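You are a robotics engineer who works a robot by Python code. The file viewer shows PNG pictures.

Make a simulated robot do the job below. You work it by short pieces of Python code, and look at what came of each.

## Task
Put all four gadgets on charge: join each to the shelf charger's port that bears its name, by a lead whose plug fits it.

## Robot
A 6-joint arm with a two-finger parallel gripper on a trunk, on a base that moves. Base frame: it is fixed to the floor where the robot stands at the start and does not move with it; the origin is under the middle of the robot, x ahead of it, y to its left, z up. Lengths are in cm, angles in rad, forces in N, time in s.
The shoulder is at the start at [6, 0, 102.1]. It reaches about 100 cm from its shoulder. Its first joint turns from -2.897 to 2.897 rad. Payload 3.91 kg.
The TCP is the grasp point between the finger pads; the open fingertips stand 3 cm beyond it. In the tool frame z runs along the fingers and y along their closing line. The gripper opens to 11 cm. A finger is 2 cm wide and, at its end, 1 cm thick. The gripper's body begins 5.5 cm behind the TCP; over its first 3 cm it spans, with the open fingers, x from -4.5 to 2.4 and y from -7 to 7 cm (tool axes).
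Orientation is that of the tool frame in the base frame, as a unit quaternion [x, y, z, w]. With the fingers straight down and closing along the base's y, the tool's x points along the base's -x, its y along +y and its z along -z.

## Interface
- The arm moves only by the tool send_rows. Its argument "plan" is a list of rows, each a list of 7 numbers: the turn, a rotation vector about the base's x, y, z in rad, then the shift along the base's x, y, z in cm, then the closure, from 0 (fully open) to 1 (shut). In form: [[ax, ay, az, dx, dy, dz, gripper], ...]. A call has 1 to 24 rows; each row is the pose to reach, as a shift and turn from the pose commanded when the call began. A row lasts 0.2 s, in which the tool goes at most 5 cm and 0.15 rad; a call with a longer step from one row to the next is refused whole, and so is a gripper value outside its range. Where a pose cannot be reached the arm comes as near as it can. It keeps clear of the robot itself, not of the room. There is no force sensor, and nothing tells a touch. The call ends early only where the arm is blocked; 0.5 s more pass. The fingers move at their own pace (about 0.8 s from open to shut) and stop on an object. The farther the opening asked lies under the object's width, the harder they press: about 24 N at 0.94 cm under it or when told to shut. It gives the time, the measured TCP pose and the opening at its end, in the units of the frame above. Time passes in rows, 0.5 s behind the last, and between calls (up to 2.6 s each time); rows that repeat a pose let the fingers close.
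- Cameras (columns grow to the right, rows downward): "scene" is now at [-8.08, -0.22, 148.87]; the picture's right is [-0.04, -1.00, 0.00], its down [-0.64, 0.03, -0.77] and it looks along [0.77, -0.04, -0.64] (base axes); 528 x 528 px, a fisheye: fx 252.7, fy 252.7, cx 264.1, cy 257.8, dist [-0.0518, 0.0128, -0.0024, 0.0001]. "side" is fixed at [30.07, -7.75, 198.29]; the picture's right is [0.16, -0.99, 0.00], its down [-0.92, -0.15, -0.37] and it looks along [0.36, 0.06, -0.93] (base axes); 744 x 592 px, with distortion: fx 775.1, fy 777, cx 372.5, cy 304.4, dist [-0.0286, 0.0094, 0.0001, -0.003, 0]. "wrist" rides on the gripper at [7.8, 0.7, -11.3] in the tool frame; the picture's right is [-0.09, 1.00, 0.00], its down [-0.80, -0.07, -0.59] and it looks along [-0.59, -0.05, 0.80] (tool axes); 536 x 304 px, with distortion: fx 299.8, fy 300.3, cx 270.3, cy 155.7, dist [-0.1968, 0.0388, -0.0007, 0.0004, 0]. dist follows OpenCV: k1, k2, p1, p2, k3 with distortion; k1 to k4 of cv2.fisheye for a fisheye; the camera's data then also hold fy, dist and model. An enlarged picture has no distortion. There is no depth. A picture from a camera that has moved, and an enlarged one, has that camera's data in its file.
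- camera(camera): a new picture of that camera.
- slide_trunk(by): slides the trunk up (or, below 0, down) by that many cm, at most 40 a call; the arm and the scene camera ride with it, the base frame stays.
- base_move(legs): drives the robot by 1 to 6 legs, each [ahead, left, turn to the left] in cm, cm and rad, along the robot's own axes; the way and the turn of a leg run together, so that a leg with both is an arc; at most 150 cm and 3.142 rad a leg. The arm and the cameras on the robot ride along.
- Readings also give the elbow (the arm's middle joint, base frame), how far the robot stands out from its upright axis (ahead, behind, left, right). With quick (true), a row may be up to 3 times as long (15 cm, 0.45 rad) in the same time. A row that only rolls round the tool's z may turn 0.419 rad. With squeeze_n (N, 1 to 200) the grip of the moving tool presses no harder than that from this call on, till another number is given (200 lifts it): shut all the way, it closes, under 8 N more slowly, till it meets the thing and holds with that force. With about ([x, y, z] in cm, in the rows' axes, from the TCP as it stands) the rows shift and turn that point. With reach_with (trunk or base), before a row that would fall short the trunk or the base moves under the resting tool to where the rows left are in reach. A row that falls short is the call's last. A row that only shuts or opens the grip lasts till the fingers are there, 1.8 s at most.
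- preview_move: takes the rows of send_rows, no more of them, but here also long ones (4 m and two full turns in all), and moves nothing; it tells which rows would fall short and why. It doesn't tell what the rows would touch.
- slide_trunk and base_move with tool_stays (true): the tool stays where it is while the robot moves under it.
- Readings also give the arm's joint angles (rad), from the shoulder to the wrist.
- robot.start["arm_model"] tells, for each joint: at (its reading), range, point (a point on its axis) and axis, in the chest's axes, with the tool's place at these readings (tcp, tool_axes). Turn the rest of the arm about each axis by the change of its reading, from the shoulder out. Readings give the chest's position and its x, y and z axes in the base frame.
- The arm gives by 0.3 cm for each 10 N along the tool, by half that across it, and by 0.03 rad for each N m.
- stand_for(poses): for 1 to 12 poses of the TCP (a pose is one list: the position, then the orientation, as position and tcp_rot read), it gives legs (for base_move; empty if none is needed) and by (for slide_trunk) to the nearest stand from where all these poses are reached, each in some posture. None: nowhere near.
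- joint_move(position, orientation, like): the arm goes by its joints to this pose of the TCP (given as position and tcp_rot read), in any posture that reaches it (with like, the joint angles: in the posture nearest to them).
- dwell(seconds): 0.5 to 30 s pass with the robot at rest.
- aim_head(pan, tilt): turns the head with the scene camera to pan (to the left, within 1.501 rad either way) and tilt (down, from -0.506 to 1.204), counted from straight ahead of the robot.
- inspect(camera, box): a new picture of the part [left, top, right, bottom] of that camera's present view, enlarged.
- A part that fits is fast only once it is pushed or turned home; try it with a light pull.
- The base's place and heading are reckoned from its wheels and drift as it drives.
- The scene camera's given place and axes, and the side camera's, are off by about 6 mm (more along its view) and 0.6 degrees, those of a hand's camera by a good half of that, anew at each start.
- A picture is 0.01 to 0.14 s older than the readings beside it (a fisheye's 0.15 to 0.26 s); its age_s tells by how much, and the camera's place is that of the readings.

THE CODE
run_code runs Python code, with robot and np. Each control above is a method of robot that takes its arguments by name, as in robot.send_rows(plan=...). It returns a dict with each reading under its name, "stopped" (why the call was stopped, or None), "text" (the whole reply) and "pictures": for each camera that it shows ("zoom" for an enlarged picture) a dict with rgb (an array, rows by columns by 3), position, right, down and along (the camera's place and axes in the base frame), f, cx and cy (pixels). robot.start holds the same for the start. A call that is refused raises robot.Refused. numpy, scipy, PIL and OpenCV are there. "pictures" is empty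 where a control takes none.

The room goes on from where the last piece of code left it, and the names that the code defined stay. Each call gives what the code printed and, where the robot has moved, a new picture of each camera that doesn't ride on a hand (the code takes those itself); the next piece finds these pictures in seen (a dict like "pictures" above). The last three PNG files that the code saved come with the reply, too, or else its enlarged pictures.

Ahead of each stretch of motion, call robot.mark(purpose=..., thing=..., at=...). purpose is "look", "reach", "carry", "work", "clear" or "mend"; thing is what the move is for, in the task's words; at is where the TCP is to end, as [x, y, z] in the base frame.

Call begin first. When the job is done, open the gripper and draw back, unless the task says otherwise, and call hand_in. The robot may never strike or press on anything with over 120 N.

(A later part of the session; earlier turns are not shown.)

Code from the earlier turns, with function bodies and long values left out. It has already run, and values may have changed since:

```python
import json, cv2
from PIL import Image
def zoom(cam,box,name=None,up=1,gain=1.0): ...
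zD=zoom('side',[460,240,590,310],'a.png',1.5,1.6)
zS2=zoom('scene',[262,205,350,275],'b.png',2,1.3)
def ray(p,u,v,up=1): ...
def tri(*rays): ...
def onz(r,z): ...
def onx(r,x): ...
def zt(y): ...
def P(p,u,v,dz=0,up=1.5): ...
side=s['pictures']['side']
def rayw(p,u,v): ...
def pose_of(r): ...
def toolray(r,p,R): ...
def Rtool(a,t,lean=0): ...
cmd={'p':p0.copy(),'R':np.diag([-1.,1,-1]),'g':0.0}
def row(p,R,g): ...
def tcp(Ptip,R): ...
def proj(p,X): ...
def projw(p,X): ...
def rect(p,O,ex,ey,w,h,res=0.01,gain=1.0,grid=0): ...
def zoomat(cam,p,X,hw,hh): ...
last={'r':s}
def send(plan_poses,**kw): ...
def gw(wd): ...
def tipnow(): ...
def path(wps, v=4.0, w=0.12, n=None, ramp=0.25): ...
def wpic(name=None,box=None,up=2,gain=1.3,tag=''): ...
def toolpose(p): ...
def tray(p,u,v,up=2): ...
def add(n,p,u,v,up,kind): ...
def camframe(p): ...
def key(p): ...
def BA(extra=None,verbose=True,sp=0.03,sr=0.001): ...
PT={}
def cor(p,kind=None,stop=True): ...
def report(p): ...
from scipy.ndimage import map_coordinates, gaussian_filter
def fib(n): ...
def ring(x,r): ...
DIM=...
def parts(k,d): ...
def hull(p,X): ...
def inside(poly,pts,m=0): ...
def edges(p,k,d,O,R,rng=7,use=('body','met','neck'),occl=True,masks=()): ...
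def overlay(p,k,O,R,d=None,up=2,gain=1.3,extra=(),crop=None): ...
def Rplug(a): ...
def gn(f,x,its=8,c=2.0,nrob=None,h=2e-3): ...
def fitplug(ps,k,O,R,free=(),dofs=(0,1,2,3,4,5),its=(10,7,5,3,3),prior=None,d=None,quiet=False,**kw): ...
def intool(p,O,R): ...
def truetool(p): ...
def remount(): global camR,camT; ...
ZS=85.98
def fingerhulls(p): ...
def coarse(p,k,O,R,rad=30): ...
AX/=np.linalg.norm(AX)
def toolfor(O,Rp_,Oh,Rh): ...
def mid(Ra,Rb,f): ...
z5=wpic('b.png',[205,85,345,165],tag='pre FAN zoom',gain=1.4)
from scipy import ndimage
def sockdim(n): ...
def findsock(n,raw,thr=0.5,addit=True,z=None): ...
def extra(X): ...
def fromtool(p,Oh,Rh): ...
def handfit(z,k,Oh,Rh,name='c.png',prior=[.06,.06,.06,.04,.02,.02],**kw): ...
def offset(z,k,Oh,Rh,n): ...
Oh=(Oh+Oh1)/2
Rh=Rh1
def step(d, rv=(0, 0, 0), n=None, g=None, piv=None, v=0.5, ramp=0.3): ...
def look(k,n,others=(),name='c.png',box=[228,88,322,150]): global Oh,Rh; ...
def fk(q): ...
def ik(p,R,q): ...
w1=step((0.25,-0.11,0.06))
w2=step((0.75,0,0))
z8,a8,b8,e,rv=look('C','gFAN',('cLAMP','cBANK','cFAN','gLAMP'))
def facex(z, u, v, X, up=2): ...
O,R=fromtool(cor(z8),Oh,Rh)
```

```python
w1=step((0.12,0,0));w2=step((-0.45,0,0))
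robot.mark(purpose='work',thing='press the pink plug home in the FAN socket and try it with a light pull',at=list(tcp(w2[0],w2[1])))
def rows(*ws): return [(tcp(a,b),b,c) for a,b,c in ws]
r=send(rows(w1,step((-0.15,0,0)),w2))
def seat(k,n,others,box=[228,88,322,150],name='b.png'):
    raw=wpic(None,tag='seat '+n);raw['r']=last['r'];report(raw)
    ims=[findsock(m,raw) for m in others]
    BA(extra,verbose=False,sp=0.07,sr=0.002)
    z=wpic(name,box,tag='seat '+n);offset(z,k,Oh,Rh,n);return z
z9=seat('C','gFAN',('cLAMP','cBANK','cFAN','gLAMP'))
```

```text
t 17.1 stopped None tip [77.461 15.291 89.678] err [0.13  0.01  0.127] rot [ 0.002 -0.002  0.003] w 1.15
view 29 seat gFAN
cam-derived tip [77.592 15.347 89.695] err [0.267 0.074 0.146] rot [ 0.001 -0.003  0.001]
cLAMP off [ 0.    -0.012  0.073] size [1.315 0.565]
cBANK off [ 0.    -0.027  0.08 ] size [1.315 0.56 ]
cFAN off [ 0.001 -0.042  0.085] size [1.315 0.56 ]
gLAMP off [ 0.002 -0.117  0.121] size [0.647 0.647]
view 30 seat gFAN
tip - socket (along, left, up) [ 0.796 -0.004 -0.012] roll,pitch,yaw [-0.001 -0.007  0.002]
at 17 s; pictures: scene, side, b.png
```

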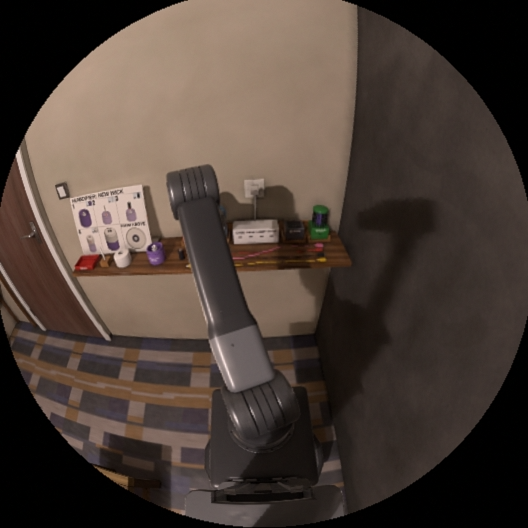

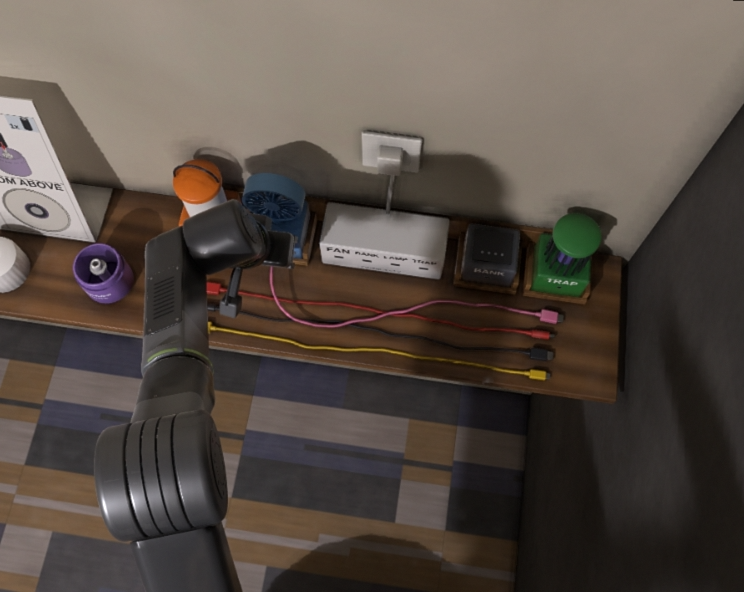

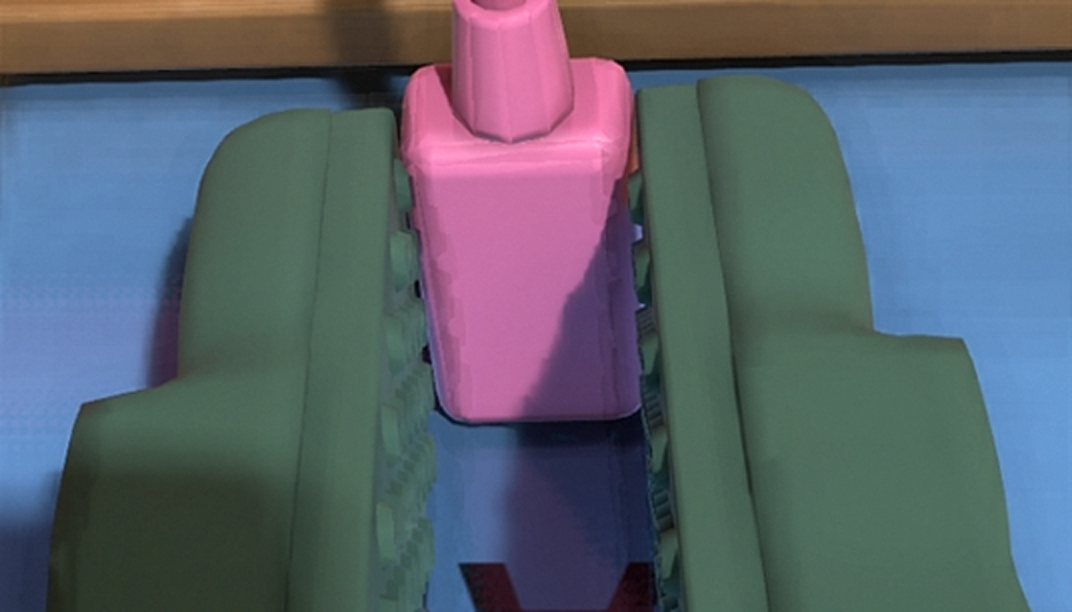

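```python
w2=step((-0.3,0,0))
r=send(rows(step((-0.15,0,0)),w2))
z10=seat('C','gFAN',('cLAMP','cBANK','cFAN','gLAMP'))
```

```text
t 17.9 stopped None tip [77.373 15.395 89.626] err [0.32  0.125 0.067] rot [ 0.    -0.01   0.001] w 1.15
view 31 seat gFAN
cam-derived tip [77.423 15.458 89.627] err [0.398 0.19  0.077] rot [ 0.001 -0.011  0.003]
cLAMP off [-0.004  0.25   0.07 ] size [1.31 0.56]
cBANK off [-0.004  0.215  0.065] size [1.31 0.56]
cFAN off [-0.003  0.18   0.06 ] size [1.31 0.56]
gLAMP off [-0.001  0.067  0.049] size [0.646 0.646]
view 32 seat gFAN
tip - socket (along, left, up) [ 0.598 -0.053 -0.014] roll,pitch,yaw [-0.002 -0.015  0.002]
at 18 s; pictures: scene, side, b.png
```

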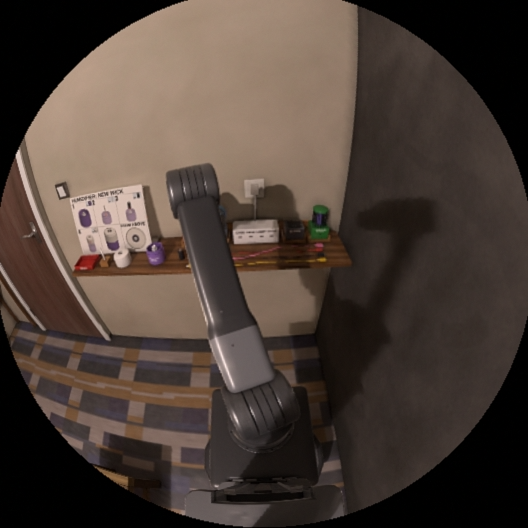

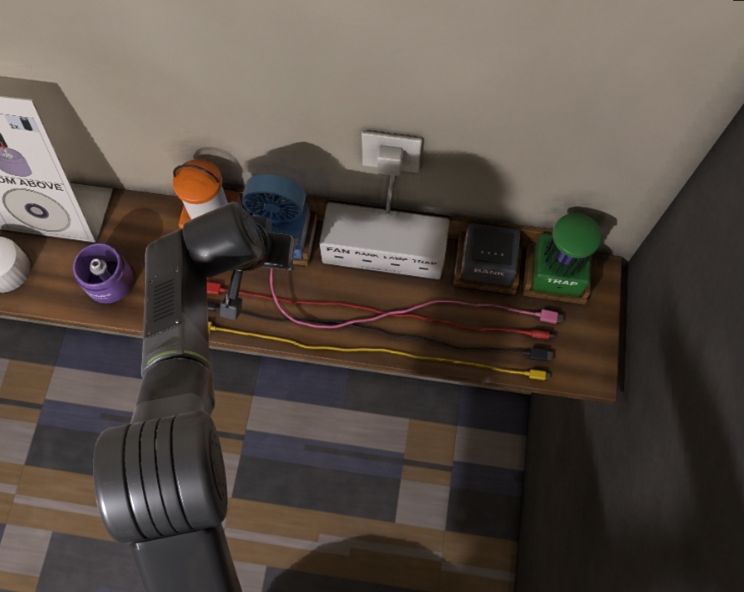

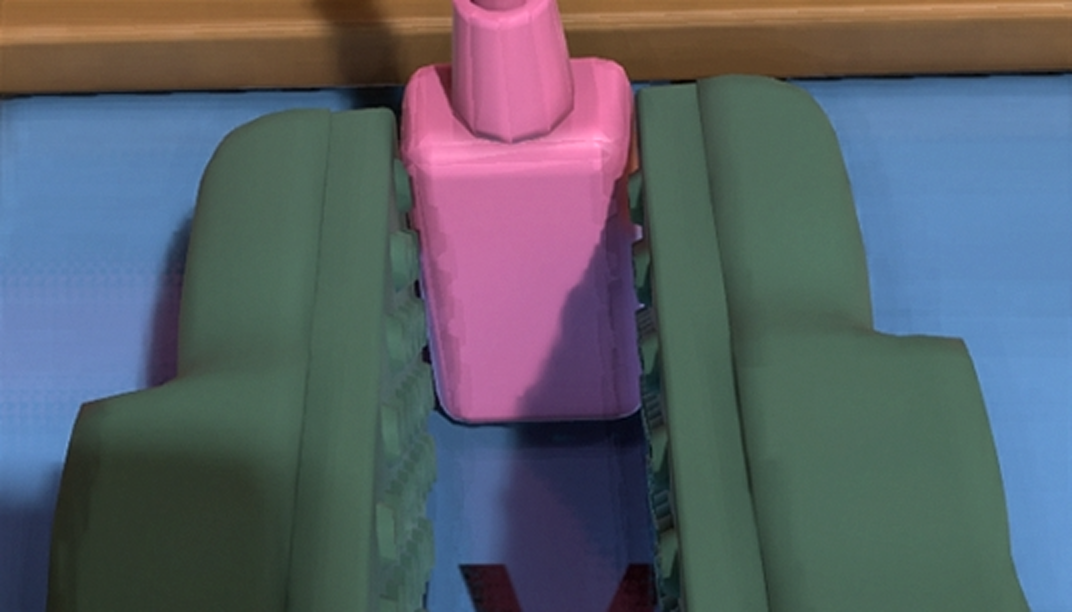

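```python
zR=zoom('side',[495,295,595,375]);qR=cor(zR)
def sidefit(q,k,u,v,a,up=1,its=(8,5,3,3)):
    O=onz(ray(q,u,v,up),ZS+DIM[k]['H']/2);O=coarse(q,k,O,Rplug(a),20)
    return fitplug([q],k,O,Rplug(a),dofs=(0,1,5),its=its)[:2]
def findside(q,k,Og,a,rad=40):
    O=coarse(q,k,np.array([Og[0],Og[1],ZS+DIM[k]['H']/2]),Rplug(a),rad);O=onz((q['position'],(O-q['position'])/np.linalg.norm(O-q['position'])),ZS+DIM[k]['H']/2)
    return fitplug([q],k,O,Rplug(a),dofs=(0,1,5),its=(8,5,3,3))[:2]
PL={}
for n,k,g in [('pinkR','A',(75.7,-29.3)),('redR','B',(72.5,-28.2)),('blkR','A',(69.3,-28.2)),('yelR','C',(66.1,-28.2))]:
    PL[n]=findside(qR,k,g,(0.016,-1,0),25)
im=overlay(qR,'A',*PL['pinkR'],up=1.5,extra=[]);Image.fromarray(im).save('a.png')
cS2,cD=cor(zS2),cor(zD)
print('trap top',tri(ray(cS2,686,176,2),rayw(cor(side),577,233)))
print('cap front',onz(ray(cD,1005,296,1.5),99.5),'cap left',onz(ray(cD,797,130,1.5),99.5))
for a in [(729,270),(738,333),(770,390),(823,430),(890,450),(960,448),(1020,422)]: print('bar',onz(ray(cD,*a,1.5),92.8))
print('bank dot',PT['bankdot1'],'panel corner',tri(ray(cS2,459,394,2),ray(cD,437,352,1.5)))
```

```text
A O [ 75.608 -29.232  86.43 ] axis [-0.045 -0.999  0.   ] roll 0.0 n 224 med 0.63 {}
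B O [ 72.499 -28.134  86.53 ] axis [ 0.016 -1.     0.   ] roll 0.0 n 186 med 0.13 {}
A O [ 69.294 -28.175  86.43 ] axis [ 0.01 -1.    0.  ] roll 0.0 n 228 med 0.29 {}
C O [ 66.09  -28.215  86.38 ] axis [ 0.012 -1.     0.   ] roll 0.0 n 86 med 0.24 {}
trap top (array([ 83.464, -28.504,  99.824]), array([0.04, 0.04]))
cap front [ 79.754 -28.816  99.5  ] cap left [ 82.232 -25.194  99.5  ]
bar [ 82.854 -25.404  92.8  ]
bar [ 81.662 -25.661  92.8  ]
bar [ 80.659 -26.304  92.8  ]
bar [ 80.048 -27.278  92.8  ]
bar [ 79.859 -28.46   92.8  ]
bar [ 80.098 -29.66   92.8  ]
bar [ 80.766 -30.657  92.8  ]
bank dot [ 81.755 -15.99   92.803] panel corner (array([ 80.487, -20.459,  92.696]), array([0.04, 0.04]))
at 18 s; pictures: a.png
```

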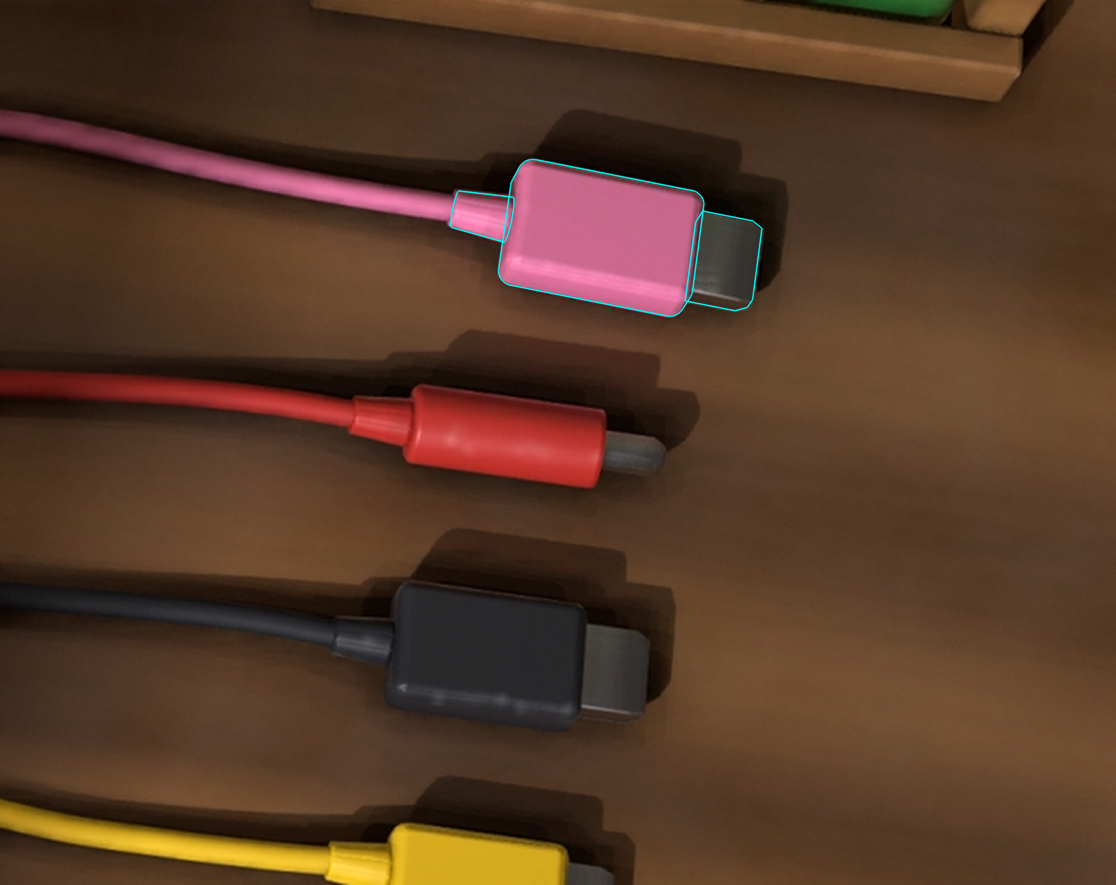

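```python
def boxpts(x0,x1,y0,y1,z0,z1,st=0.25):
    g=np.stack(np.meshgrid(np.linspace(x0,x1,int((x1-x0)/st)+1),np.linspace(y0,y1,int((y1-y0)/st)+1),np.linspace(z0,z1,int((z1-z0)/st)+1),indexing='ij'),-1)
    m=np.zeros(g.shape[:3],bool);m[[0,-1]]=1;m[:,[0,-1]]=1;m[:,:,[0,-1]]=1;return g[m]
BODY=boxpts(-2.45,2.45,-5.6,5.6,-13,-5.5);BUMP=boxpts(-4.5,-2.4,-2,5.6,-13,-5.5)
def sdbox(X,lo,hi):
    c=(np.array(lo)+hi)/2;h=(np.array(hi)-lo)/2;d=np.abs(X-c)-h;return np.linalg.norm(np.maximum(d,0),axis=1)+np.minimum(d.max(1),0)
def sdcyl(X,c,r,z0,z1):
    d=np.c_[np.hypot(X[:,0]-c[0],X[:,1]-c[1])-r,np.abs(X[:,2]-(z0+z1)/2)-(z1-z0)/2];return np.linalg.norm(np.maximum(d,0),axis=1)+np.minimum(d.max(1),0)
def clear(tip,R,pts):
    X=tcp(tip,R)+pts@R.T
    return {k:round(float(v.min()),2) for k,v in dict(trap=sdcyl(X,(83.15,-28.5),3.4,92,100.2),trapb=sdbox(X,(79.35,-32.7,86),(87,-24.3,92.7)),bank=sdbox(X,(79.2,-21.6,86),(87,-13.4,92.85)),
      chg=sdbox(X,(78.8,-10.6,86),(87,8.5,93.2)),fanb=sdbox(X,(78.6,11.3,86),(87,19.6,92.7)),fan=sdbox(X,(80.8,10.9,94.2),(85,19.9,103.3)),lampb=sdbox(X,(78.6,22.3,86),(87,30.6,92.7)),lamp=sdcyl(X,(82.6,26.5),3.5,92,103)).items() if v.min()<2}
for t in (20,25,28):
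    for ln in (5,8):
        for yw in (-0.045,0.08):
            R=Rtool((yw,-1,0),np.radians(t),np.radians(ln));tip=(75.67,-27.8,ZS+np.sin(np.radians(t))+0.03*ln+0.03)
            print(t,ln,yw,clear(tip,R,BODY),'| bump',clear(tip,R,BUMP))
zz=zoom('side',[200,200,320,310],'a.png',1.5,2.5)
```

```text
20 5 -0.045 {'trap': -0.54, 'trapb': 1.73, 'bank': 1.59} | bump {'trap': -0.68}
20 5 0.08 {'trap': -0.19, 'trapb': 1.93, 'bank': 1.36} | bump {'trap': -0.75}
20 8 -0.045 {'trap': -0.07, 'bank': 1.81} | bump {'trap': -0.17}
20 8 0.08 {'trap': 0.22, 'bank': 1.66} | bump {'trap': -0.22}
25 5 -0.045 {'trap': -0.2, 'trapb': 1.71, 'bank': 0.89} | bump {'trap': -0.64}
25 5 0.08 {'trap': 0.31, 'trapb': 1.94, 'bank': 0.78} | bump {'trap': -0.62}
25 8 -0.045 {'trap': 0.22, 'trapb': 1.99, 'bank': 1.14} | bump {'trap': -0.12}
25 8 0.08 {'trap': 0.67, 'bank': 1.11} | bump {'trap': -0.11}
28 5 -0.045 {'trap': 0.06, 'trapb': 1.72, 'bank': 0.49} | bump {'trap': -0.61}
28 5 0.08 {'trap': 0.65, 'trapb': 1.97, 'bank': 0.51} | bump {'trap': -0.43}
28 8 -0.045 {'trap': 0.45, 'trapb': 1.98, 'bank': 0.76} | bump {'trap': -0.08}
28 8 0.08 {'trap': 0.97, 'bank': 0.85} | bump {'trap': 0.05}
at 18 s; pictures: a.png
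```

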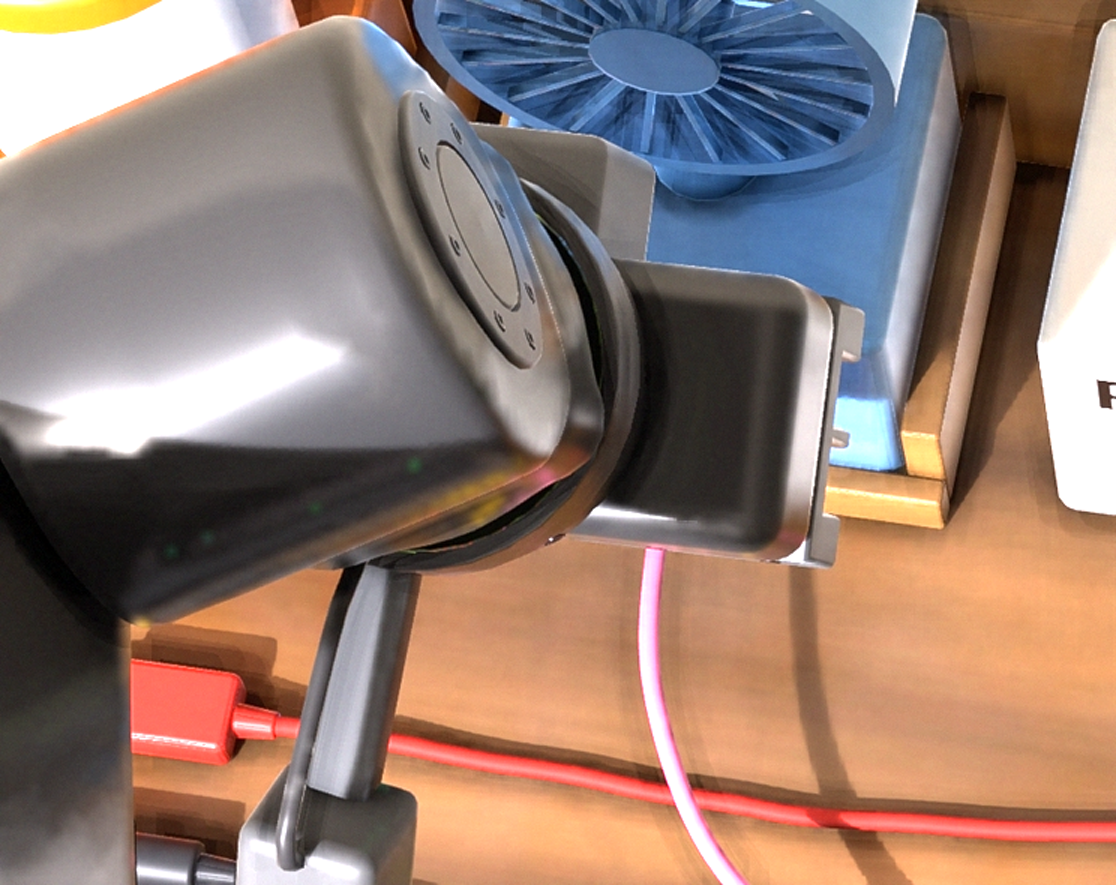

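```python
BUMP=boxpts(-4.5,-2.4,-2.2,2.2,-13,-5.5)
def release(wd,relax=0.3):
    w1=step((relax,0,0),g=gw(wd));return rows(w1,w1,w1)[:2]
Rg=Rtool((-0.02,-1,0),np.radians(27),np.radians(6.5))
O,Rp_=PL['pinkR'];G=O-Rp_[:,0]*1.45;G[2]=ZS+0.69
print(clear(G,Rg,BODY),clear(G,Rg,BUMP))
H=G-3.5*Rg[:,2]
robot.mark(purpose='clear',thing='small plug of the pink lead',at=list(cmd['p']-4*cmd['R'][:,2]))
w1=step((0.25,0,0));r=send(rows(w1,(w1[0],w1[1],gw(2.4))))
zz=wpic('b.png',[228,88,322,150],tag='released FAN')
R1=cmd['R'];t0=tipnow()
robot.mark(purpose='reach',thing='large plug of the pink lead',at=list(tcp(G,Rg)))
pl=path([(t0-3*R1[:,2],R1,gw(2.4)),((73.0,8,95),mid(R1,Rg,0.2),gw(2.4)),((73.0,-19,93.5),mid(R1,Rg,0.92),gw(2.4)),(H,Rg,gw(2.4))],v=4.0,w=0.13,ramp=0.2)
print(len(pl),min(min(list(clear(a+3*b[:,2],b,np.r_[BODY,BUMP]).values())+[9]) for a,b,c in pl))
r=send(pl)
v=wpic('a.png',tag='hover pinkR');v['r']=r;report(v)
zh=wpic('c.png',[215,40,335,108],tag='hover pinkR zoom')
```

```text
{'trap': 0.27, 'trapb': 1.91, 'bank': 0.74} {}
t 18.9 stopped None tip [77.414 15.285 89.542] err [ 0.15   0.01  -0.003] rot [-0.     0.004  0.003] w 2.36
view 33 released FAN
18 1.63
t 23.5 stopped None tip [ 75.374 -26.026  89.712] err [ 0.034  0.16  -0.054] rot [ 0.001  0.003 -0.002] w 2.36
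view 34 hover pinkR
cam-derived tip [ 75.509 -26.031  89.753] err [ 0.157  0.156 -0.016] rot [ 0.002  0.001 -0.003]
view 35 hover pinkR zoom
at 24 s; pictures: scene, side, b.png, a.png, c.png
```

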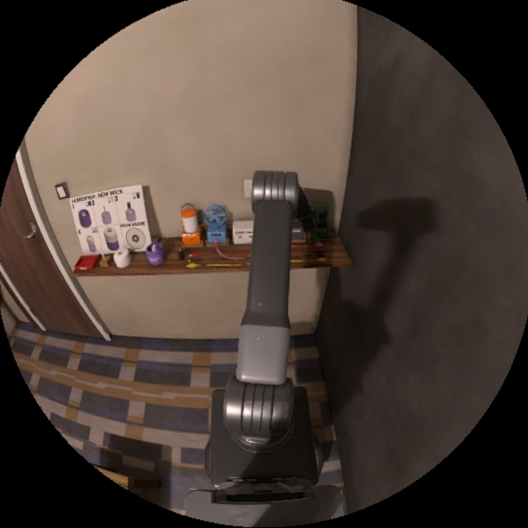

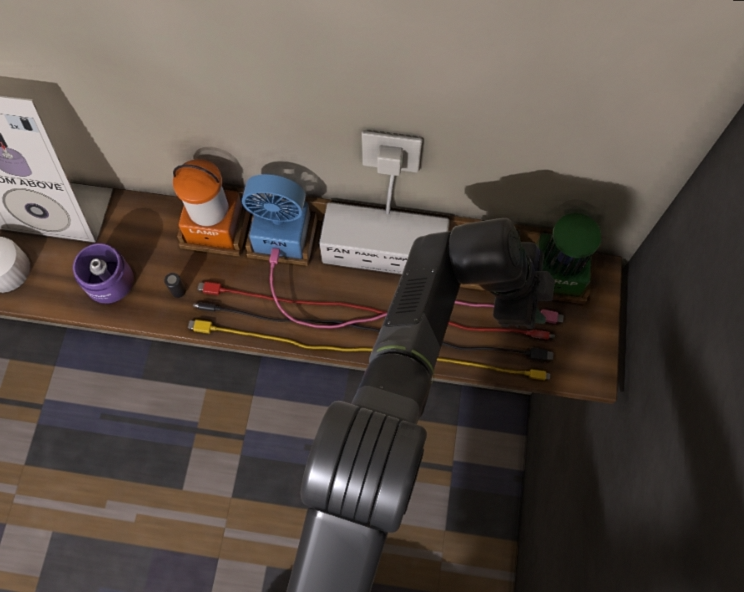

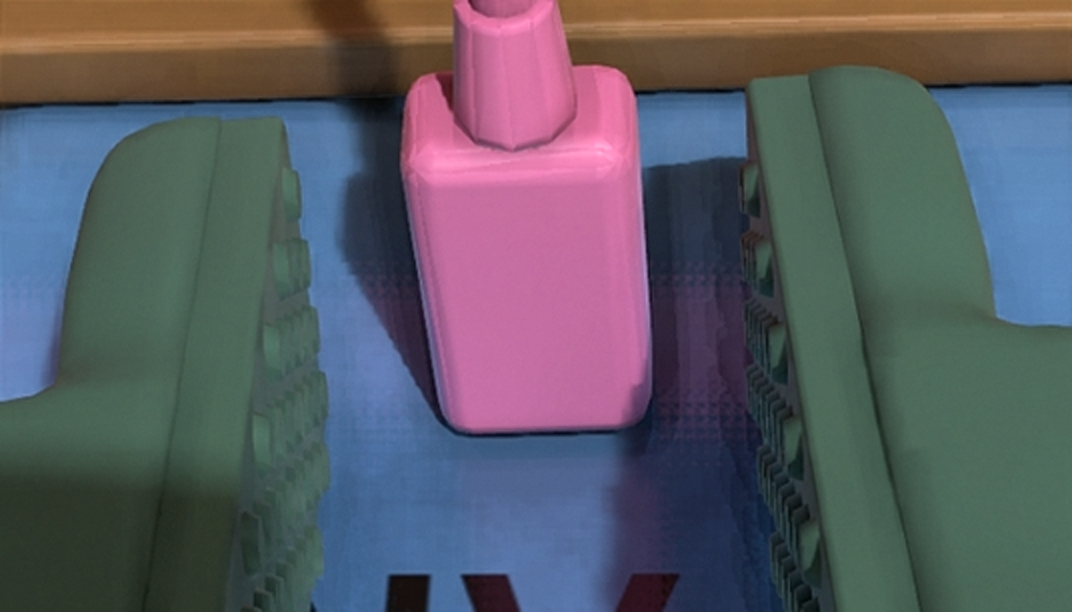

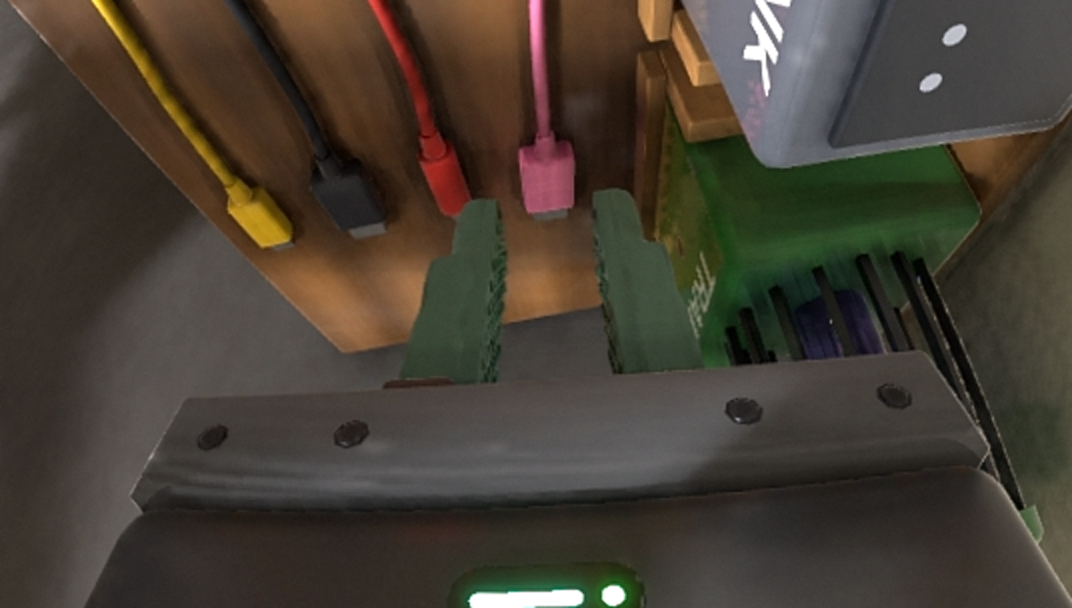

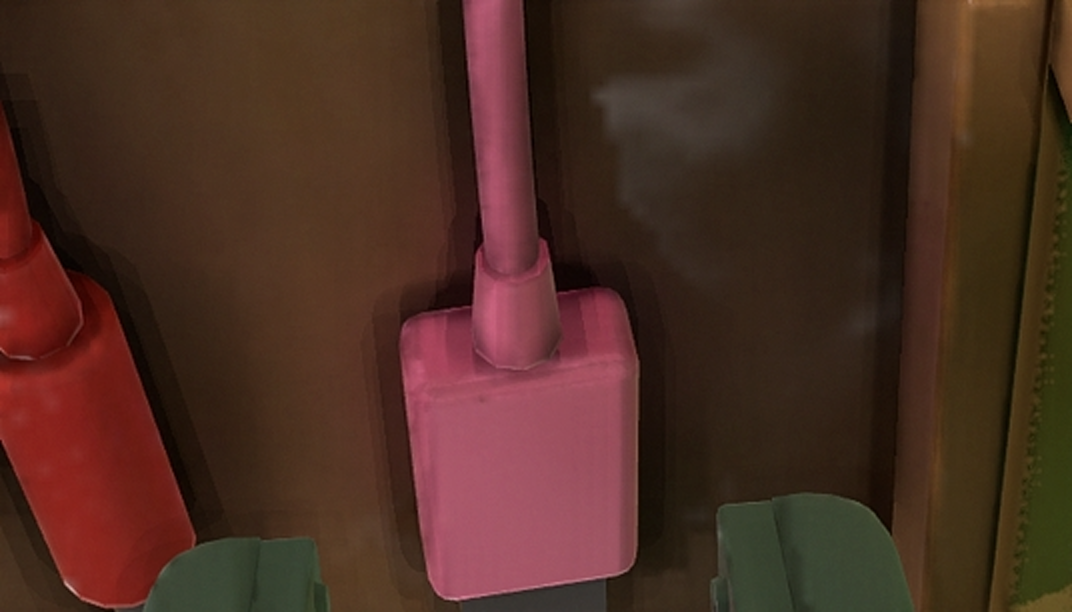

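```python
zh=wpic(None,[222,54,322,112],tag='hover pinkR zoom2');zo=wpic('a.png',[100,55,240,135],tag='R others',gain=1.6)
q=cor(zh);O=coarse(q,'A',*PL['pinkR']);O,Rp_,_=fitplug([q],'A',O,PL['pinkR'][1],dofs=(0,1,2,5),its=(6,4,3,3,2.5))
Image.fromarray(overlay(q,'A',O,Rp_)).save('c.png')
qo=cor(zo)
for n,k in (('yelR','C'),('blkR','A'),('redR','B')):
    o=coarse(qo,k,*PL[n],15);fitplug([qo],k,o,PL[n][1],dofs=(0,1,2,5),its=(5,4,3,2.5));print('   side',PL[n][0])
```

```text
view 36 hover pinkR zoom2
view 37 R others
A O [ 75.77  -29.288  86.493] axis [-0.051 -0.999  0.   ] roll 0.0 n 282 med 0.24 {}
C O [ 66.272 -28.27   86.439] axis [ 0.017 -1.     0.   ] roll 0.0 n 176 med 0.17 {}
   side [ 66.09  -28.215  86.38 ]
A O [ 69.426 -28.315  86.391] axis [ 0.013 -1.     0.   ] roll 0.0 n 191 med 0.38 {}
   side [ 69.294 -28.175  86.43 ]
B O [ 72.691 -28.111  86.672] axis [ 0.02 -1.    0.  ] roll 0.0 n 128 med 0.26 {}
   side [ 72.499 -28.134  86.53 ]
at 24 s; pictures: a.png, c.png
```

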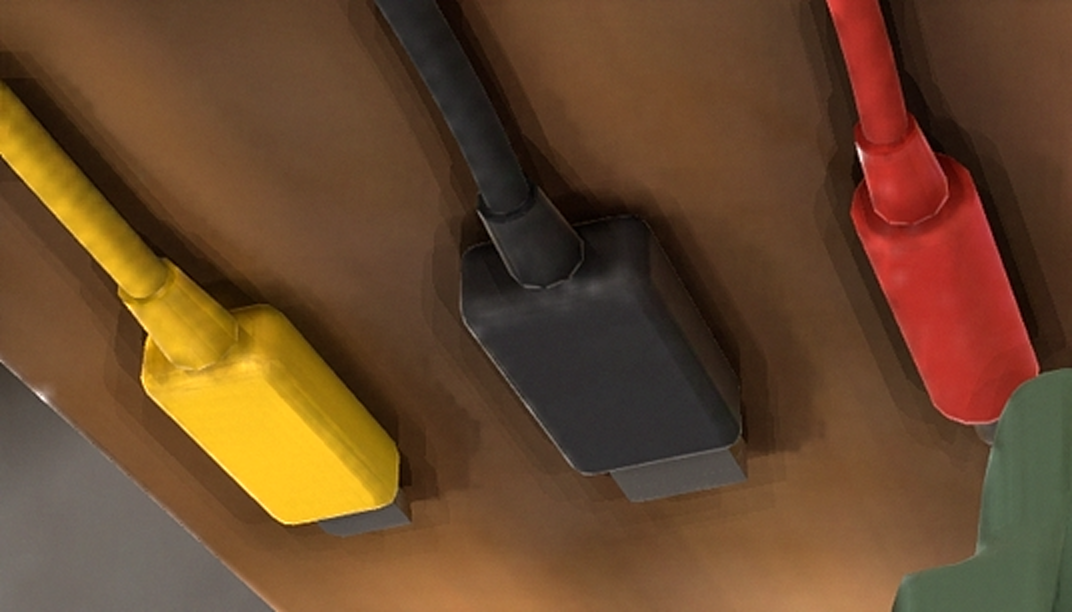

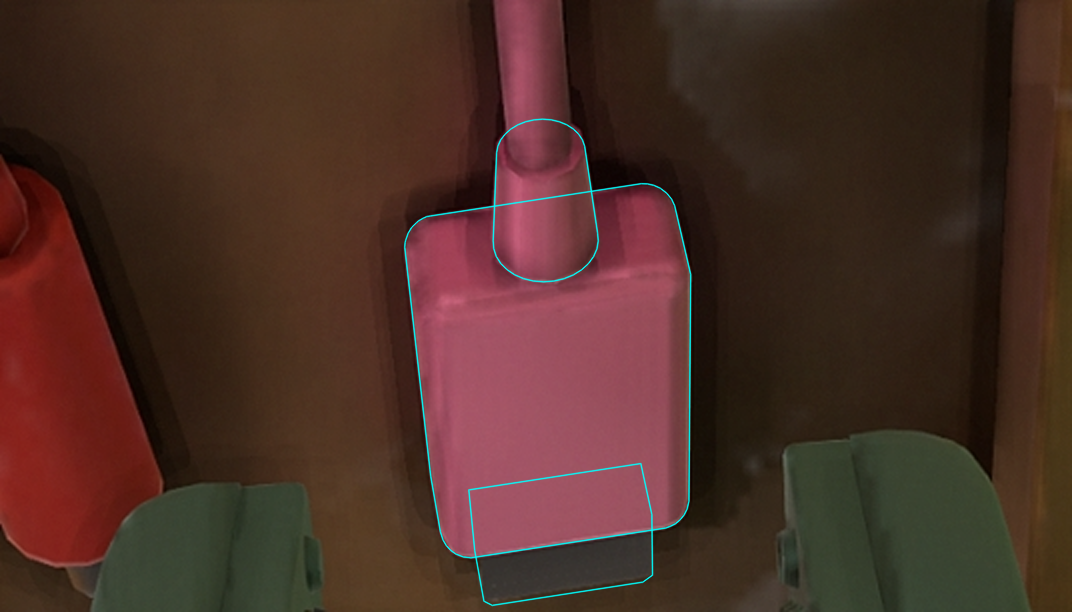

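```python
def godown(q,k,O,Rp_,back,h,lat=(0,0,0),R=None,n=5,thing=''):
    a,Rt=truetool(q);tt=a+3*Rt[:,2]
    want=O-Rp_[:,0]*back+np.array(lat,float);want[2]=O[2]-DIM[k]['H']/2+h
    G=tipnow()+want-tt;R=cmd['R'] if R is None else R
    print('want',want,'move',want-tt,clear(want,R,np.r_[BODY,BUMP]))
    robot.mark(purpose='reach',thing=thing,at=list(tcp(G,R)))
    return send(path([(G,R,cmd['g'])],n=n,ramp=0.35))
def checkdown(k,Og,Rg_,box=[222,78,326,142],name='c.png'):
    z=wpic(None,box,tag='down');z['r']=last['r'];report(z);q=cor(z)
    O=coarse(q,k,Og,Rg_,30);O,R,_=fitplug([q],k,O,Rg_,dofs=(0,1,2,5),its=(6,4,3,3,2.5))
    a,Rt=truetool(q);hw=z['w']/2;zs=O[2]-DIM[k]['H']/2
    print('P in plug frame',R.T@(a+3*Rt[:,2]-O),'corner heights',[round(float((a+Rt@[0.97,y,3])[2]-zs),2) for y in(-hw-0.5,-hw,hw,hw+0.5)],'in tool',intool(q,O,R)[0],'yaw',round(float(R[:,0]@Rt[:,1]),3))
    Image.fromarray(overlay(q,k,O,R)).save(name);return z,O,R
r=godown(q,'A',O,Rp_,1.45,0.68,lat=(-0.1,0,0),thing='large plug of the pink lead')
zd,Od,Rd=checkdown('A',O,Rp_)
v=wpic('a.png',tag='down pinkR')
```

```text
want [ 75.744 -27.84   86.723] move [ 0.235 -1.809 -3.03 ] {'trap': 0.18, 'trapb': 1.93, 'bank': 0.8}
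t 24.9 stopped None tip [ 75.682 -28.047  86.882] err [ 0.109 -0.052  0.146] rot [ 0.001  0.003 -0.004] w 2.36
view 38 down
cam-derived tip [ 75.735 -28.094  86.831] err [ 0.148 -0.097  0.092] rot [ 0.001  0.002 -0.003]
A O [ 75.652 -29.337  86.465] axis [-0.051 -0.999  0.   ] roll 0.0 n 298 med 0.21 {}
P in plug frame [-1.246  0.019  0.366] corner heights [0.19, 0.25, 0.51, 0.57] in tool [-0.948 -0.094  3.884] yaw -0.027
view 39 down pinkR
at 25 s; pictures: scene, side, c.png, a.png
```

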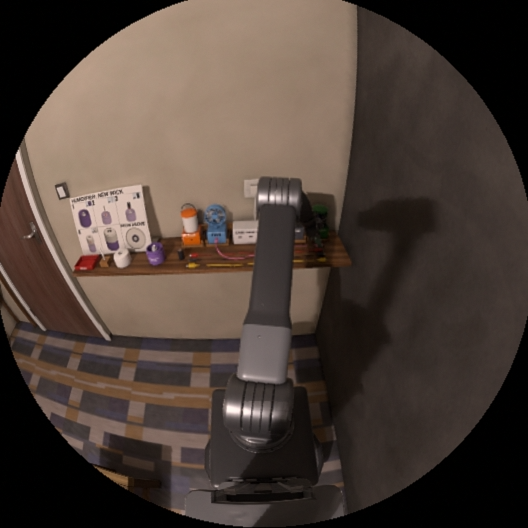

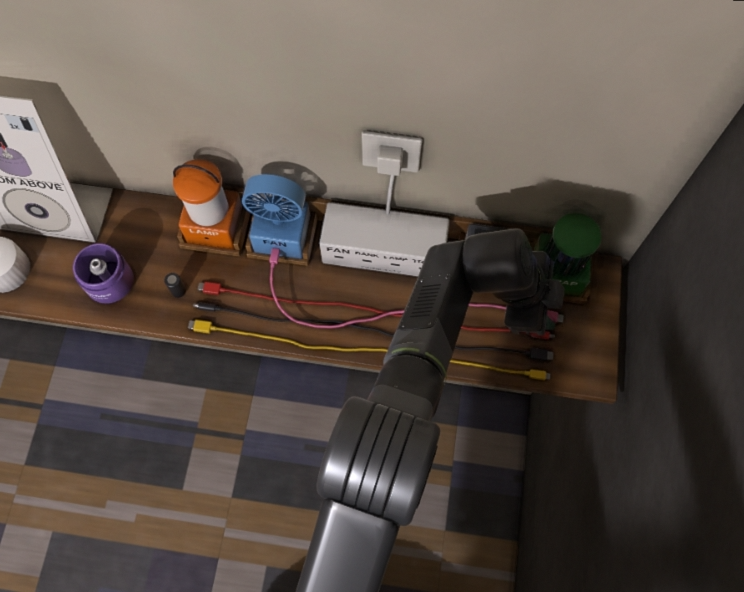

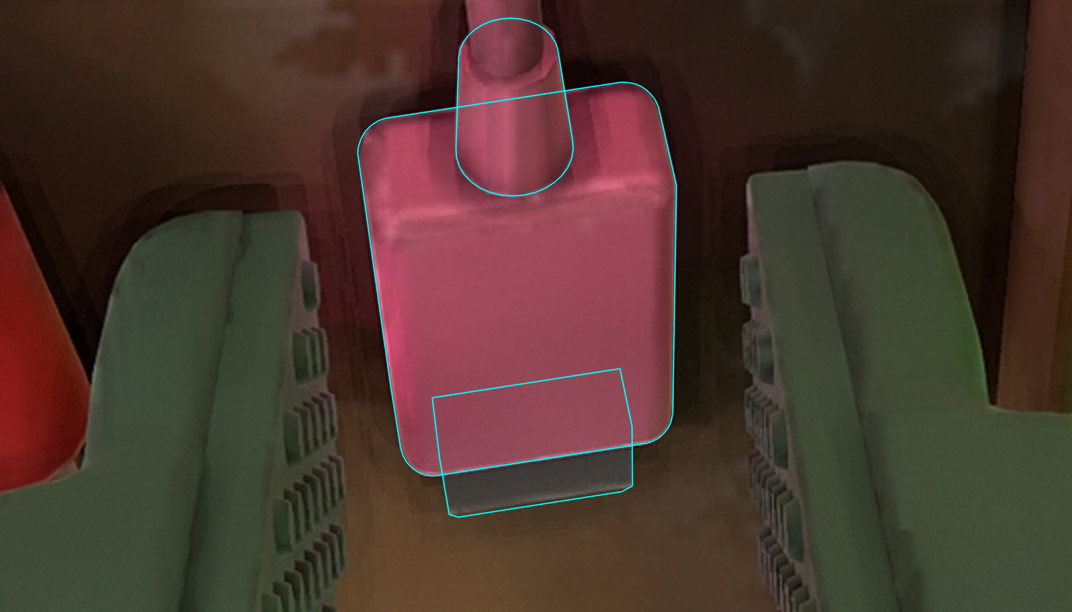

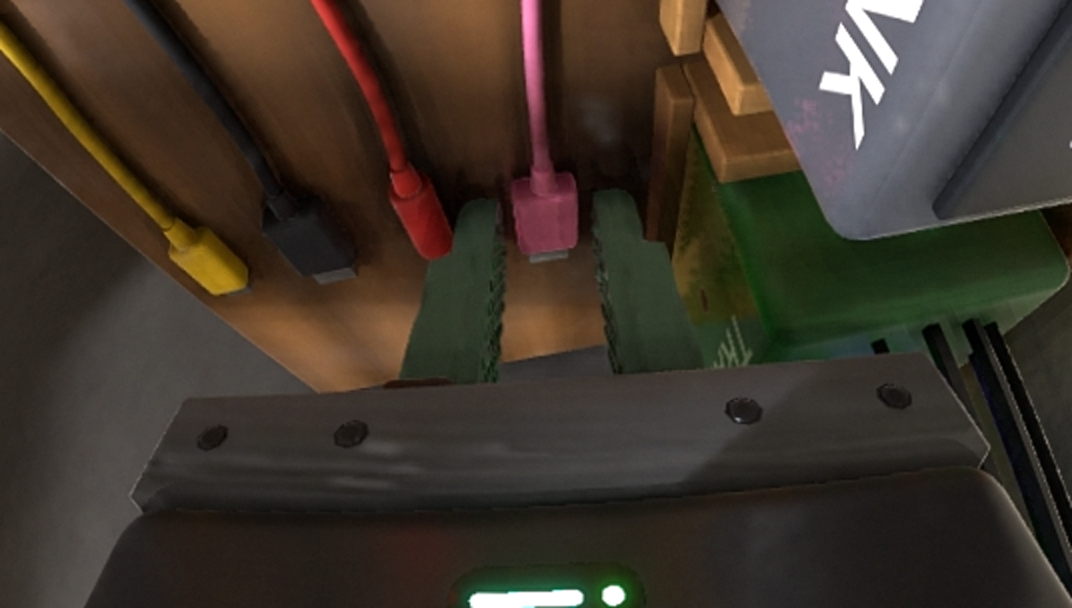

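```python
def closeon(d,k,O,Rp_,box=[222,78,326,142]):
    global Oh,Rh
    G=tipnow()+np.array(d,float);pl=[(tcp(G,cmd['R']),cmd['R'],cmd['g'])]*1+[(tcp(G,cmd['R']),cmd['R'],1.0)] if np.linalg.norm(d)>0 else [(cmd['p'],cmd['R'],1.0)]
    send(pl)
    z=wpic(None,box,tag='grip');z['r']=last['r'];report(z);q=cor(z)
    o=coarse(q,k,O,Rp_,35);o,R,_=fitplug([q],k,o,Rp_,its=(6,5,4,3,2.5),prior=[.1,.1,.05,.05,.02,.04],dofs=(0,1,2,3,4,5) if k!='B' else (0,1,2,4,5))
    Oh,Rh=intool(q,o,R);print('in hand',Oh,'P in plug frame',Rh.T@(np.array([0,0,3])-Oh));print(Rh)
    Image.fromarray(overlay(q,k,o,R)).save('c.png');return z
zg=closeon((0,0.15,-0.22),'A',Od,Rd)
```

```text
t 25.8 stopped None tip [ 75.654 -27.996  86.622] err [ 0.079 -0.152  0.106] rot [ 0.001  0.003 -0.002] w 1.61
view 40 grip
cam-derived tip [ 75.698 -27.944  86.578] err [ 0.112 -0.098  0.059] rot [ 0.002  0.003 -0.003]
A O [ 75.641 -29.311  86.34 ] axis [-0.039 -0.999 -0.011] roll 0.013 n 270 med 0.33 {}
in hand [-1.114 -0.051  3.827] P in plug frame [-1.371  0.007  0.222]
[[-0.887  0.029 -0.46 ]
 [-0.017  0.995  0.096]
 [ 0.461  0.093 -0.882]]
at 26 s; pictures: scene, side, c.png
```

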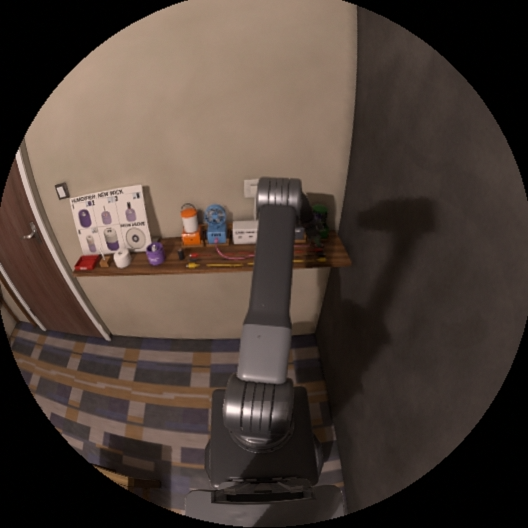

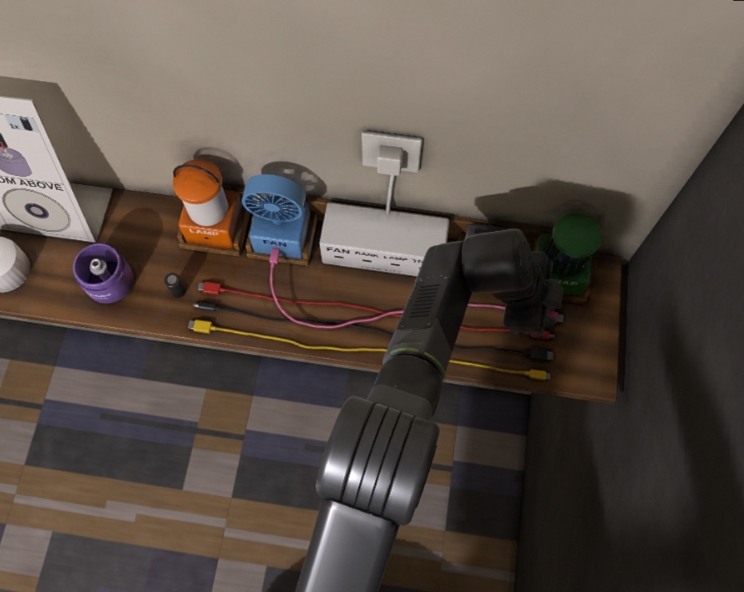

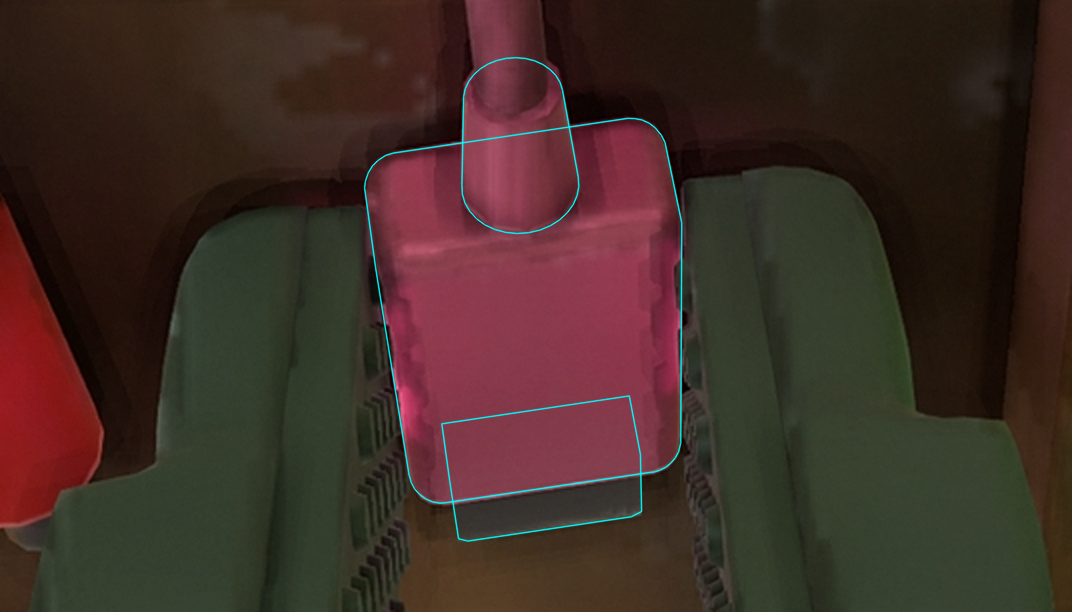

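```python
zs_=zoom('side',[235,235,415,375],'a.png',1.5,1.5);zc_=zoom('scene',[180,215,268,285],'b.png',2,1.3)
def colmask(p,col):
    h=cv2.cvtColor(p['rgb'],cv2.COLOR_RGB2HSV).astype(float);H_,S_,V_=h[...,0]*2,h[...,1]/255,h[...,2]/255
    if col=='pink': return (H_>310)&(H_<352)&(S_>0.25)&(V_>0.3)
    if col=='yel': return (H_>38)&(H_<62)&(S_>0.65)&(V_>0.35)
    if col=='red': return ((H_>352)|(H_<8))&(S_>0.62)&(V_>0.25)
def curve3d(pa,pb,col,zr=(85.8,92)):
    qa,qb=cor(pa),cor(pb);ma,mb=colmask(pa,col),colmask(pb,col);da=ndimage.distance_transform_edt(ma);db=gaussian_filter(ndimage.distance_transform_edt(mb).astype(float),1)
    sk=(da>=1.5)&(da>=ndimage.maximum_filter(da,3)-0.1);vs,us=np.nonzero(sk);out=[]
    for u,v in zip(us,vs):
        o,d=ray(qa,u,v);zz=np.arange(*zr,0.03);X=o+d*((zz-o[2])/d[2])[:,None];m=proj(qb,X);sc=map_coordinates(db,[m[:,1],m[:,0]],order=1)
        if sc.max()>0.6: out.append(X[sc.argmax()])
    return np.array(out)
C=curve3d(zs_,zc_,'pink')
for y in np.arange(15,-1,-1.0):
    m=np.abs(C[:,1]-y)<0.25
    if m.any(): print(y,np.median(C[m],0))
```

```text
15.0 [73.397 14.905 89.94 ]
14.0 [70.801 13.971 88.74 ]
13.0 [69.603 13.011 88.32 ]
12.0 [68.872 12.047 87.99 ]
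11.0 [68.333 10.942 87.615]
10.0 [68.103 10.096 87.39 ]
9.0 [68.068  8.988 87.18 ]
8.0 [68.02   7.963 87.   ]
7.0 [67.994  6.972 86.97 ]
6.0 [68.185  6.002 86.76 ]
5.0 [68.368  4.961 86.67 ]
4.0 [68.633  4.045 86.625]
3.0 [69.182  3.059 86.49 ]
2.0 [69.724  1.949 86.52 ]
1.0 [70.082  1.007 86.55 ]
0.0 [70.346  0.002 86.49 ]
at 26 s; pictures: a.png, b.png
```

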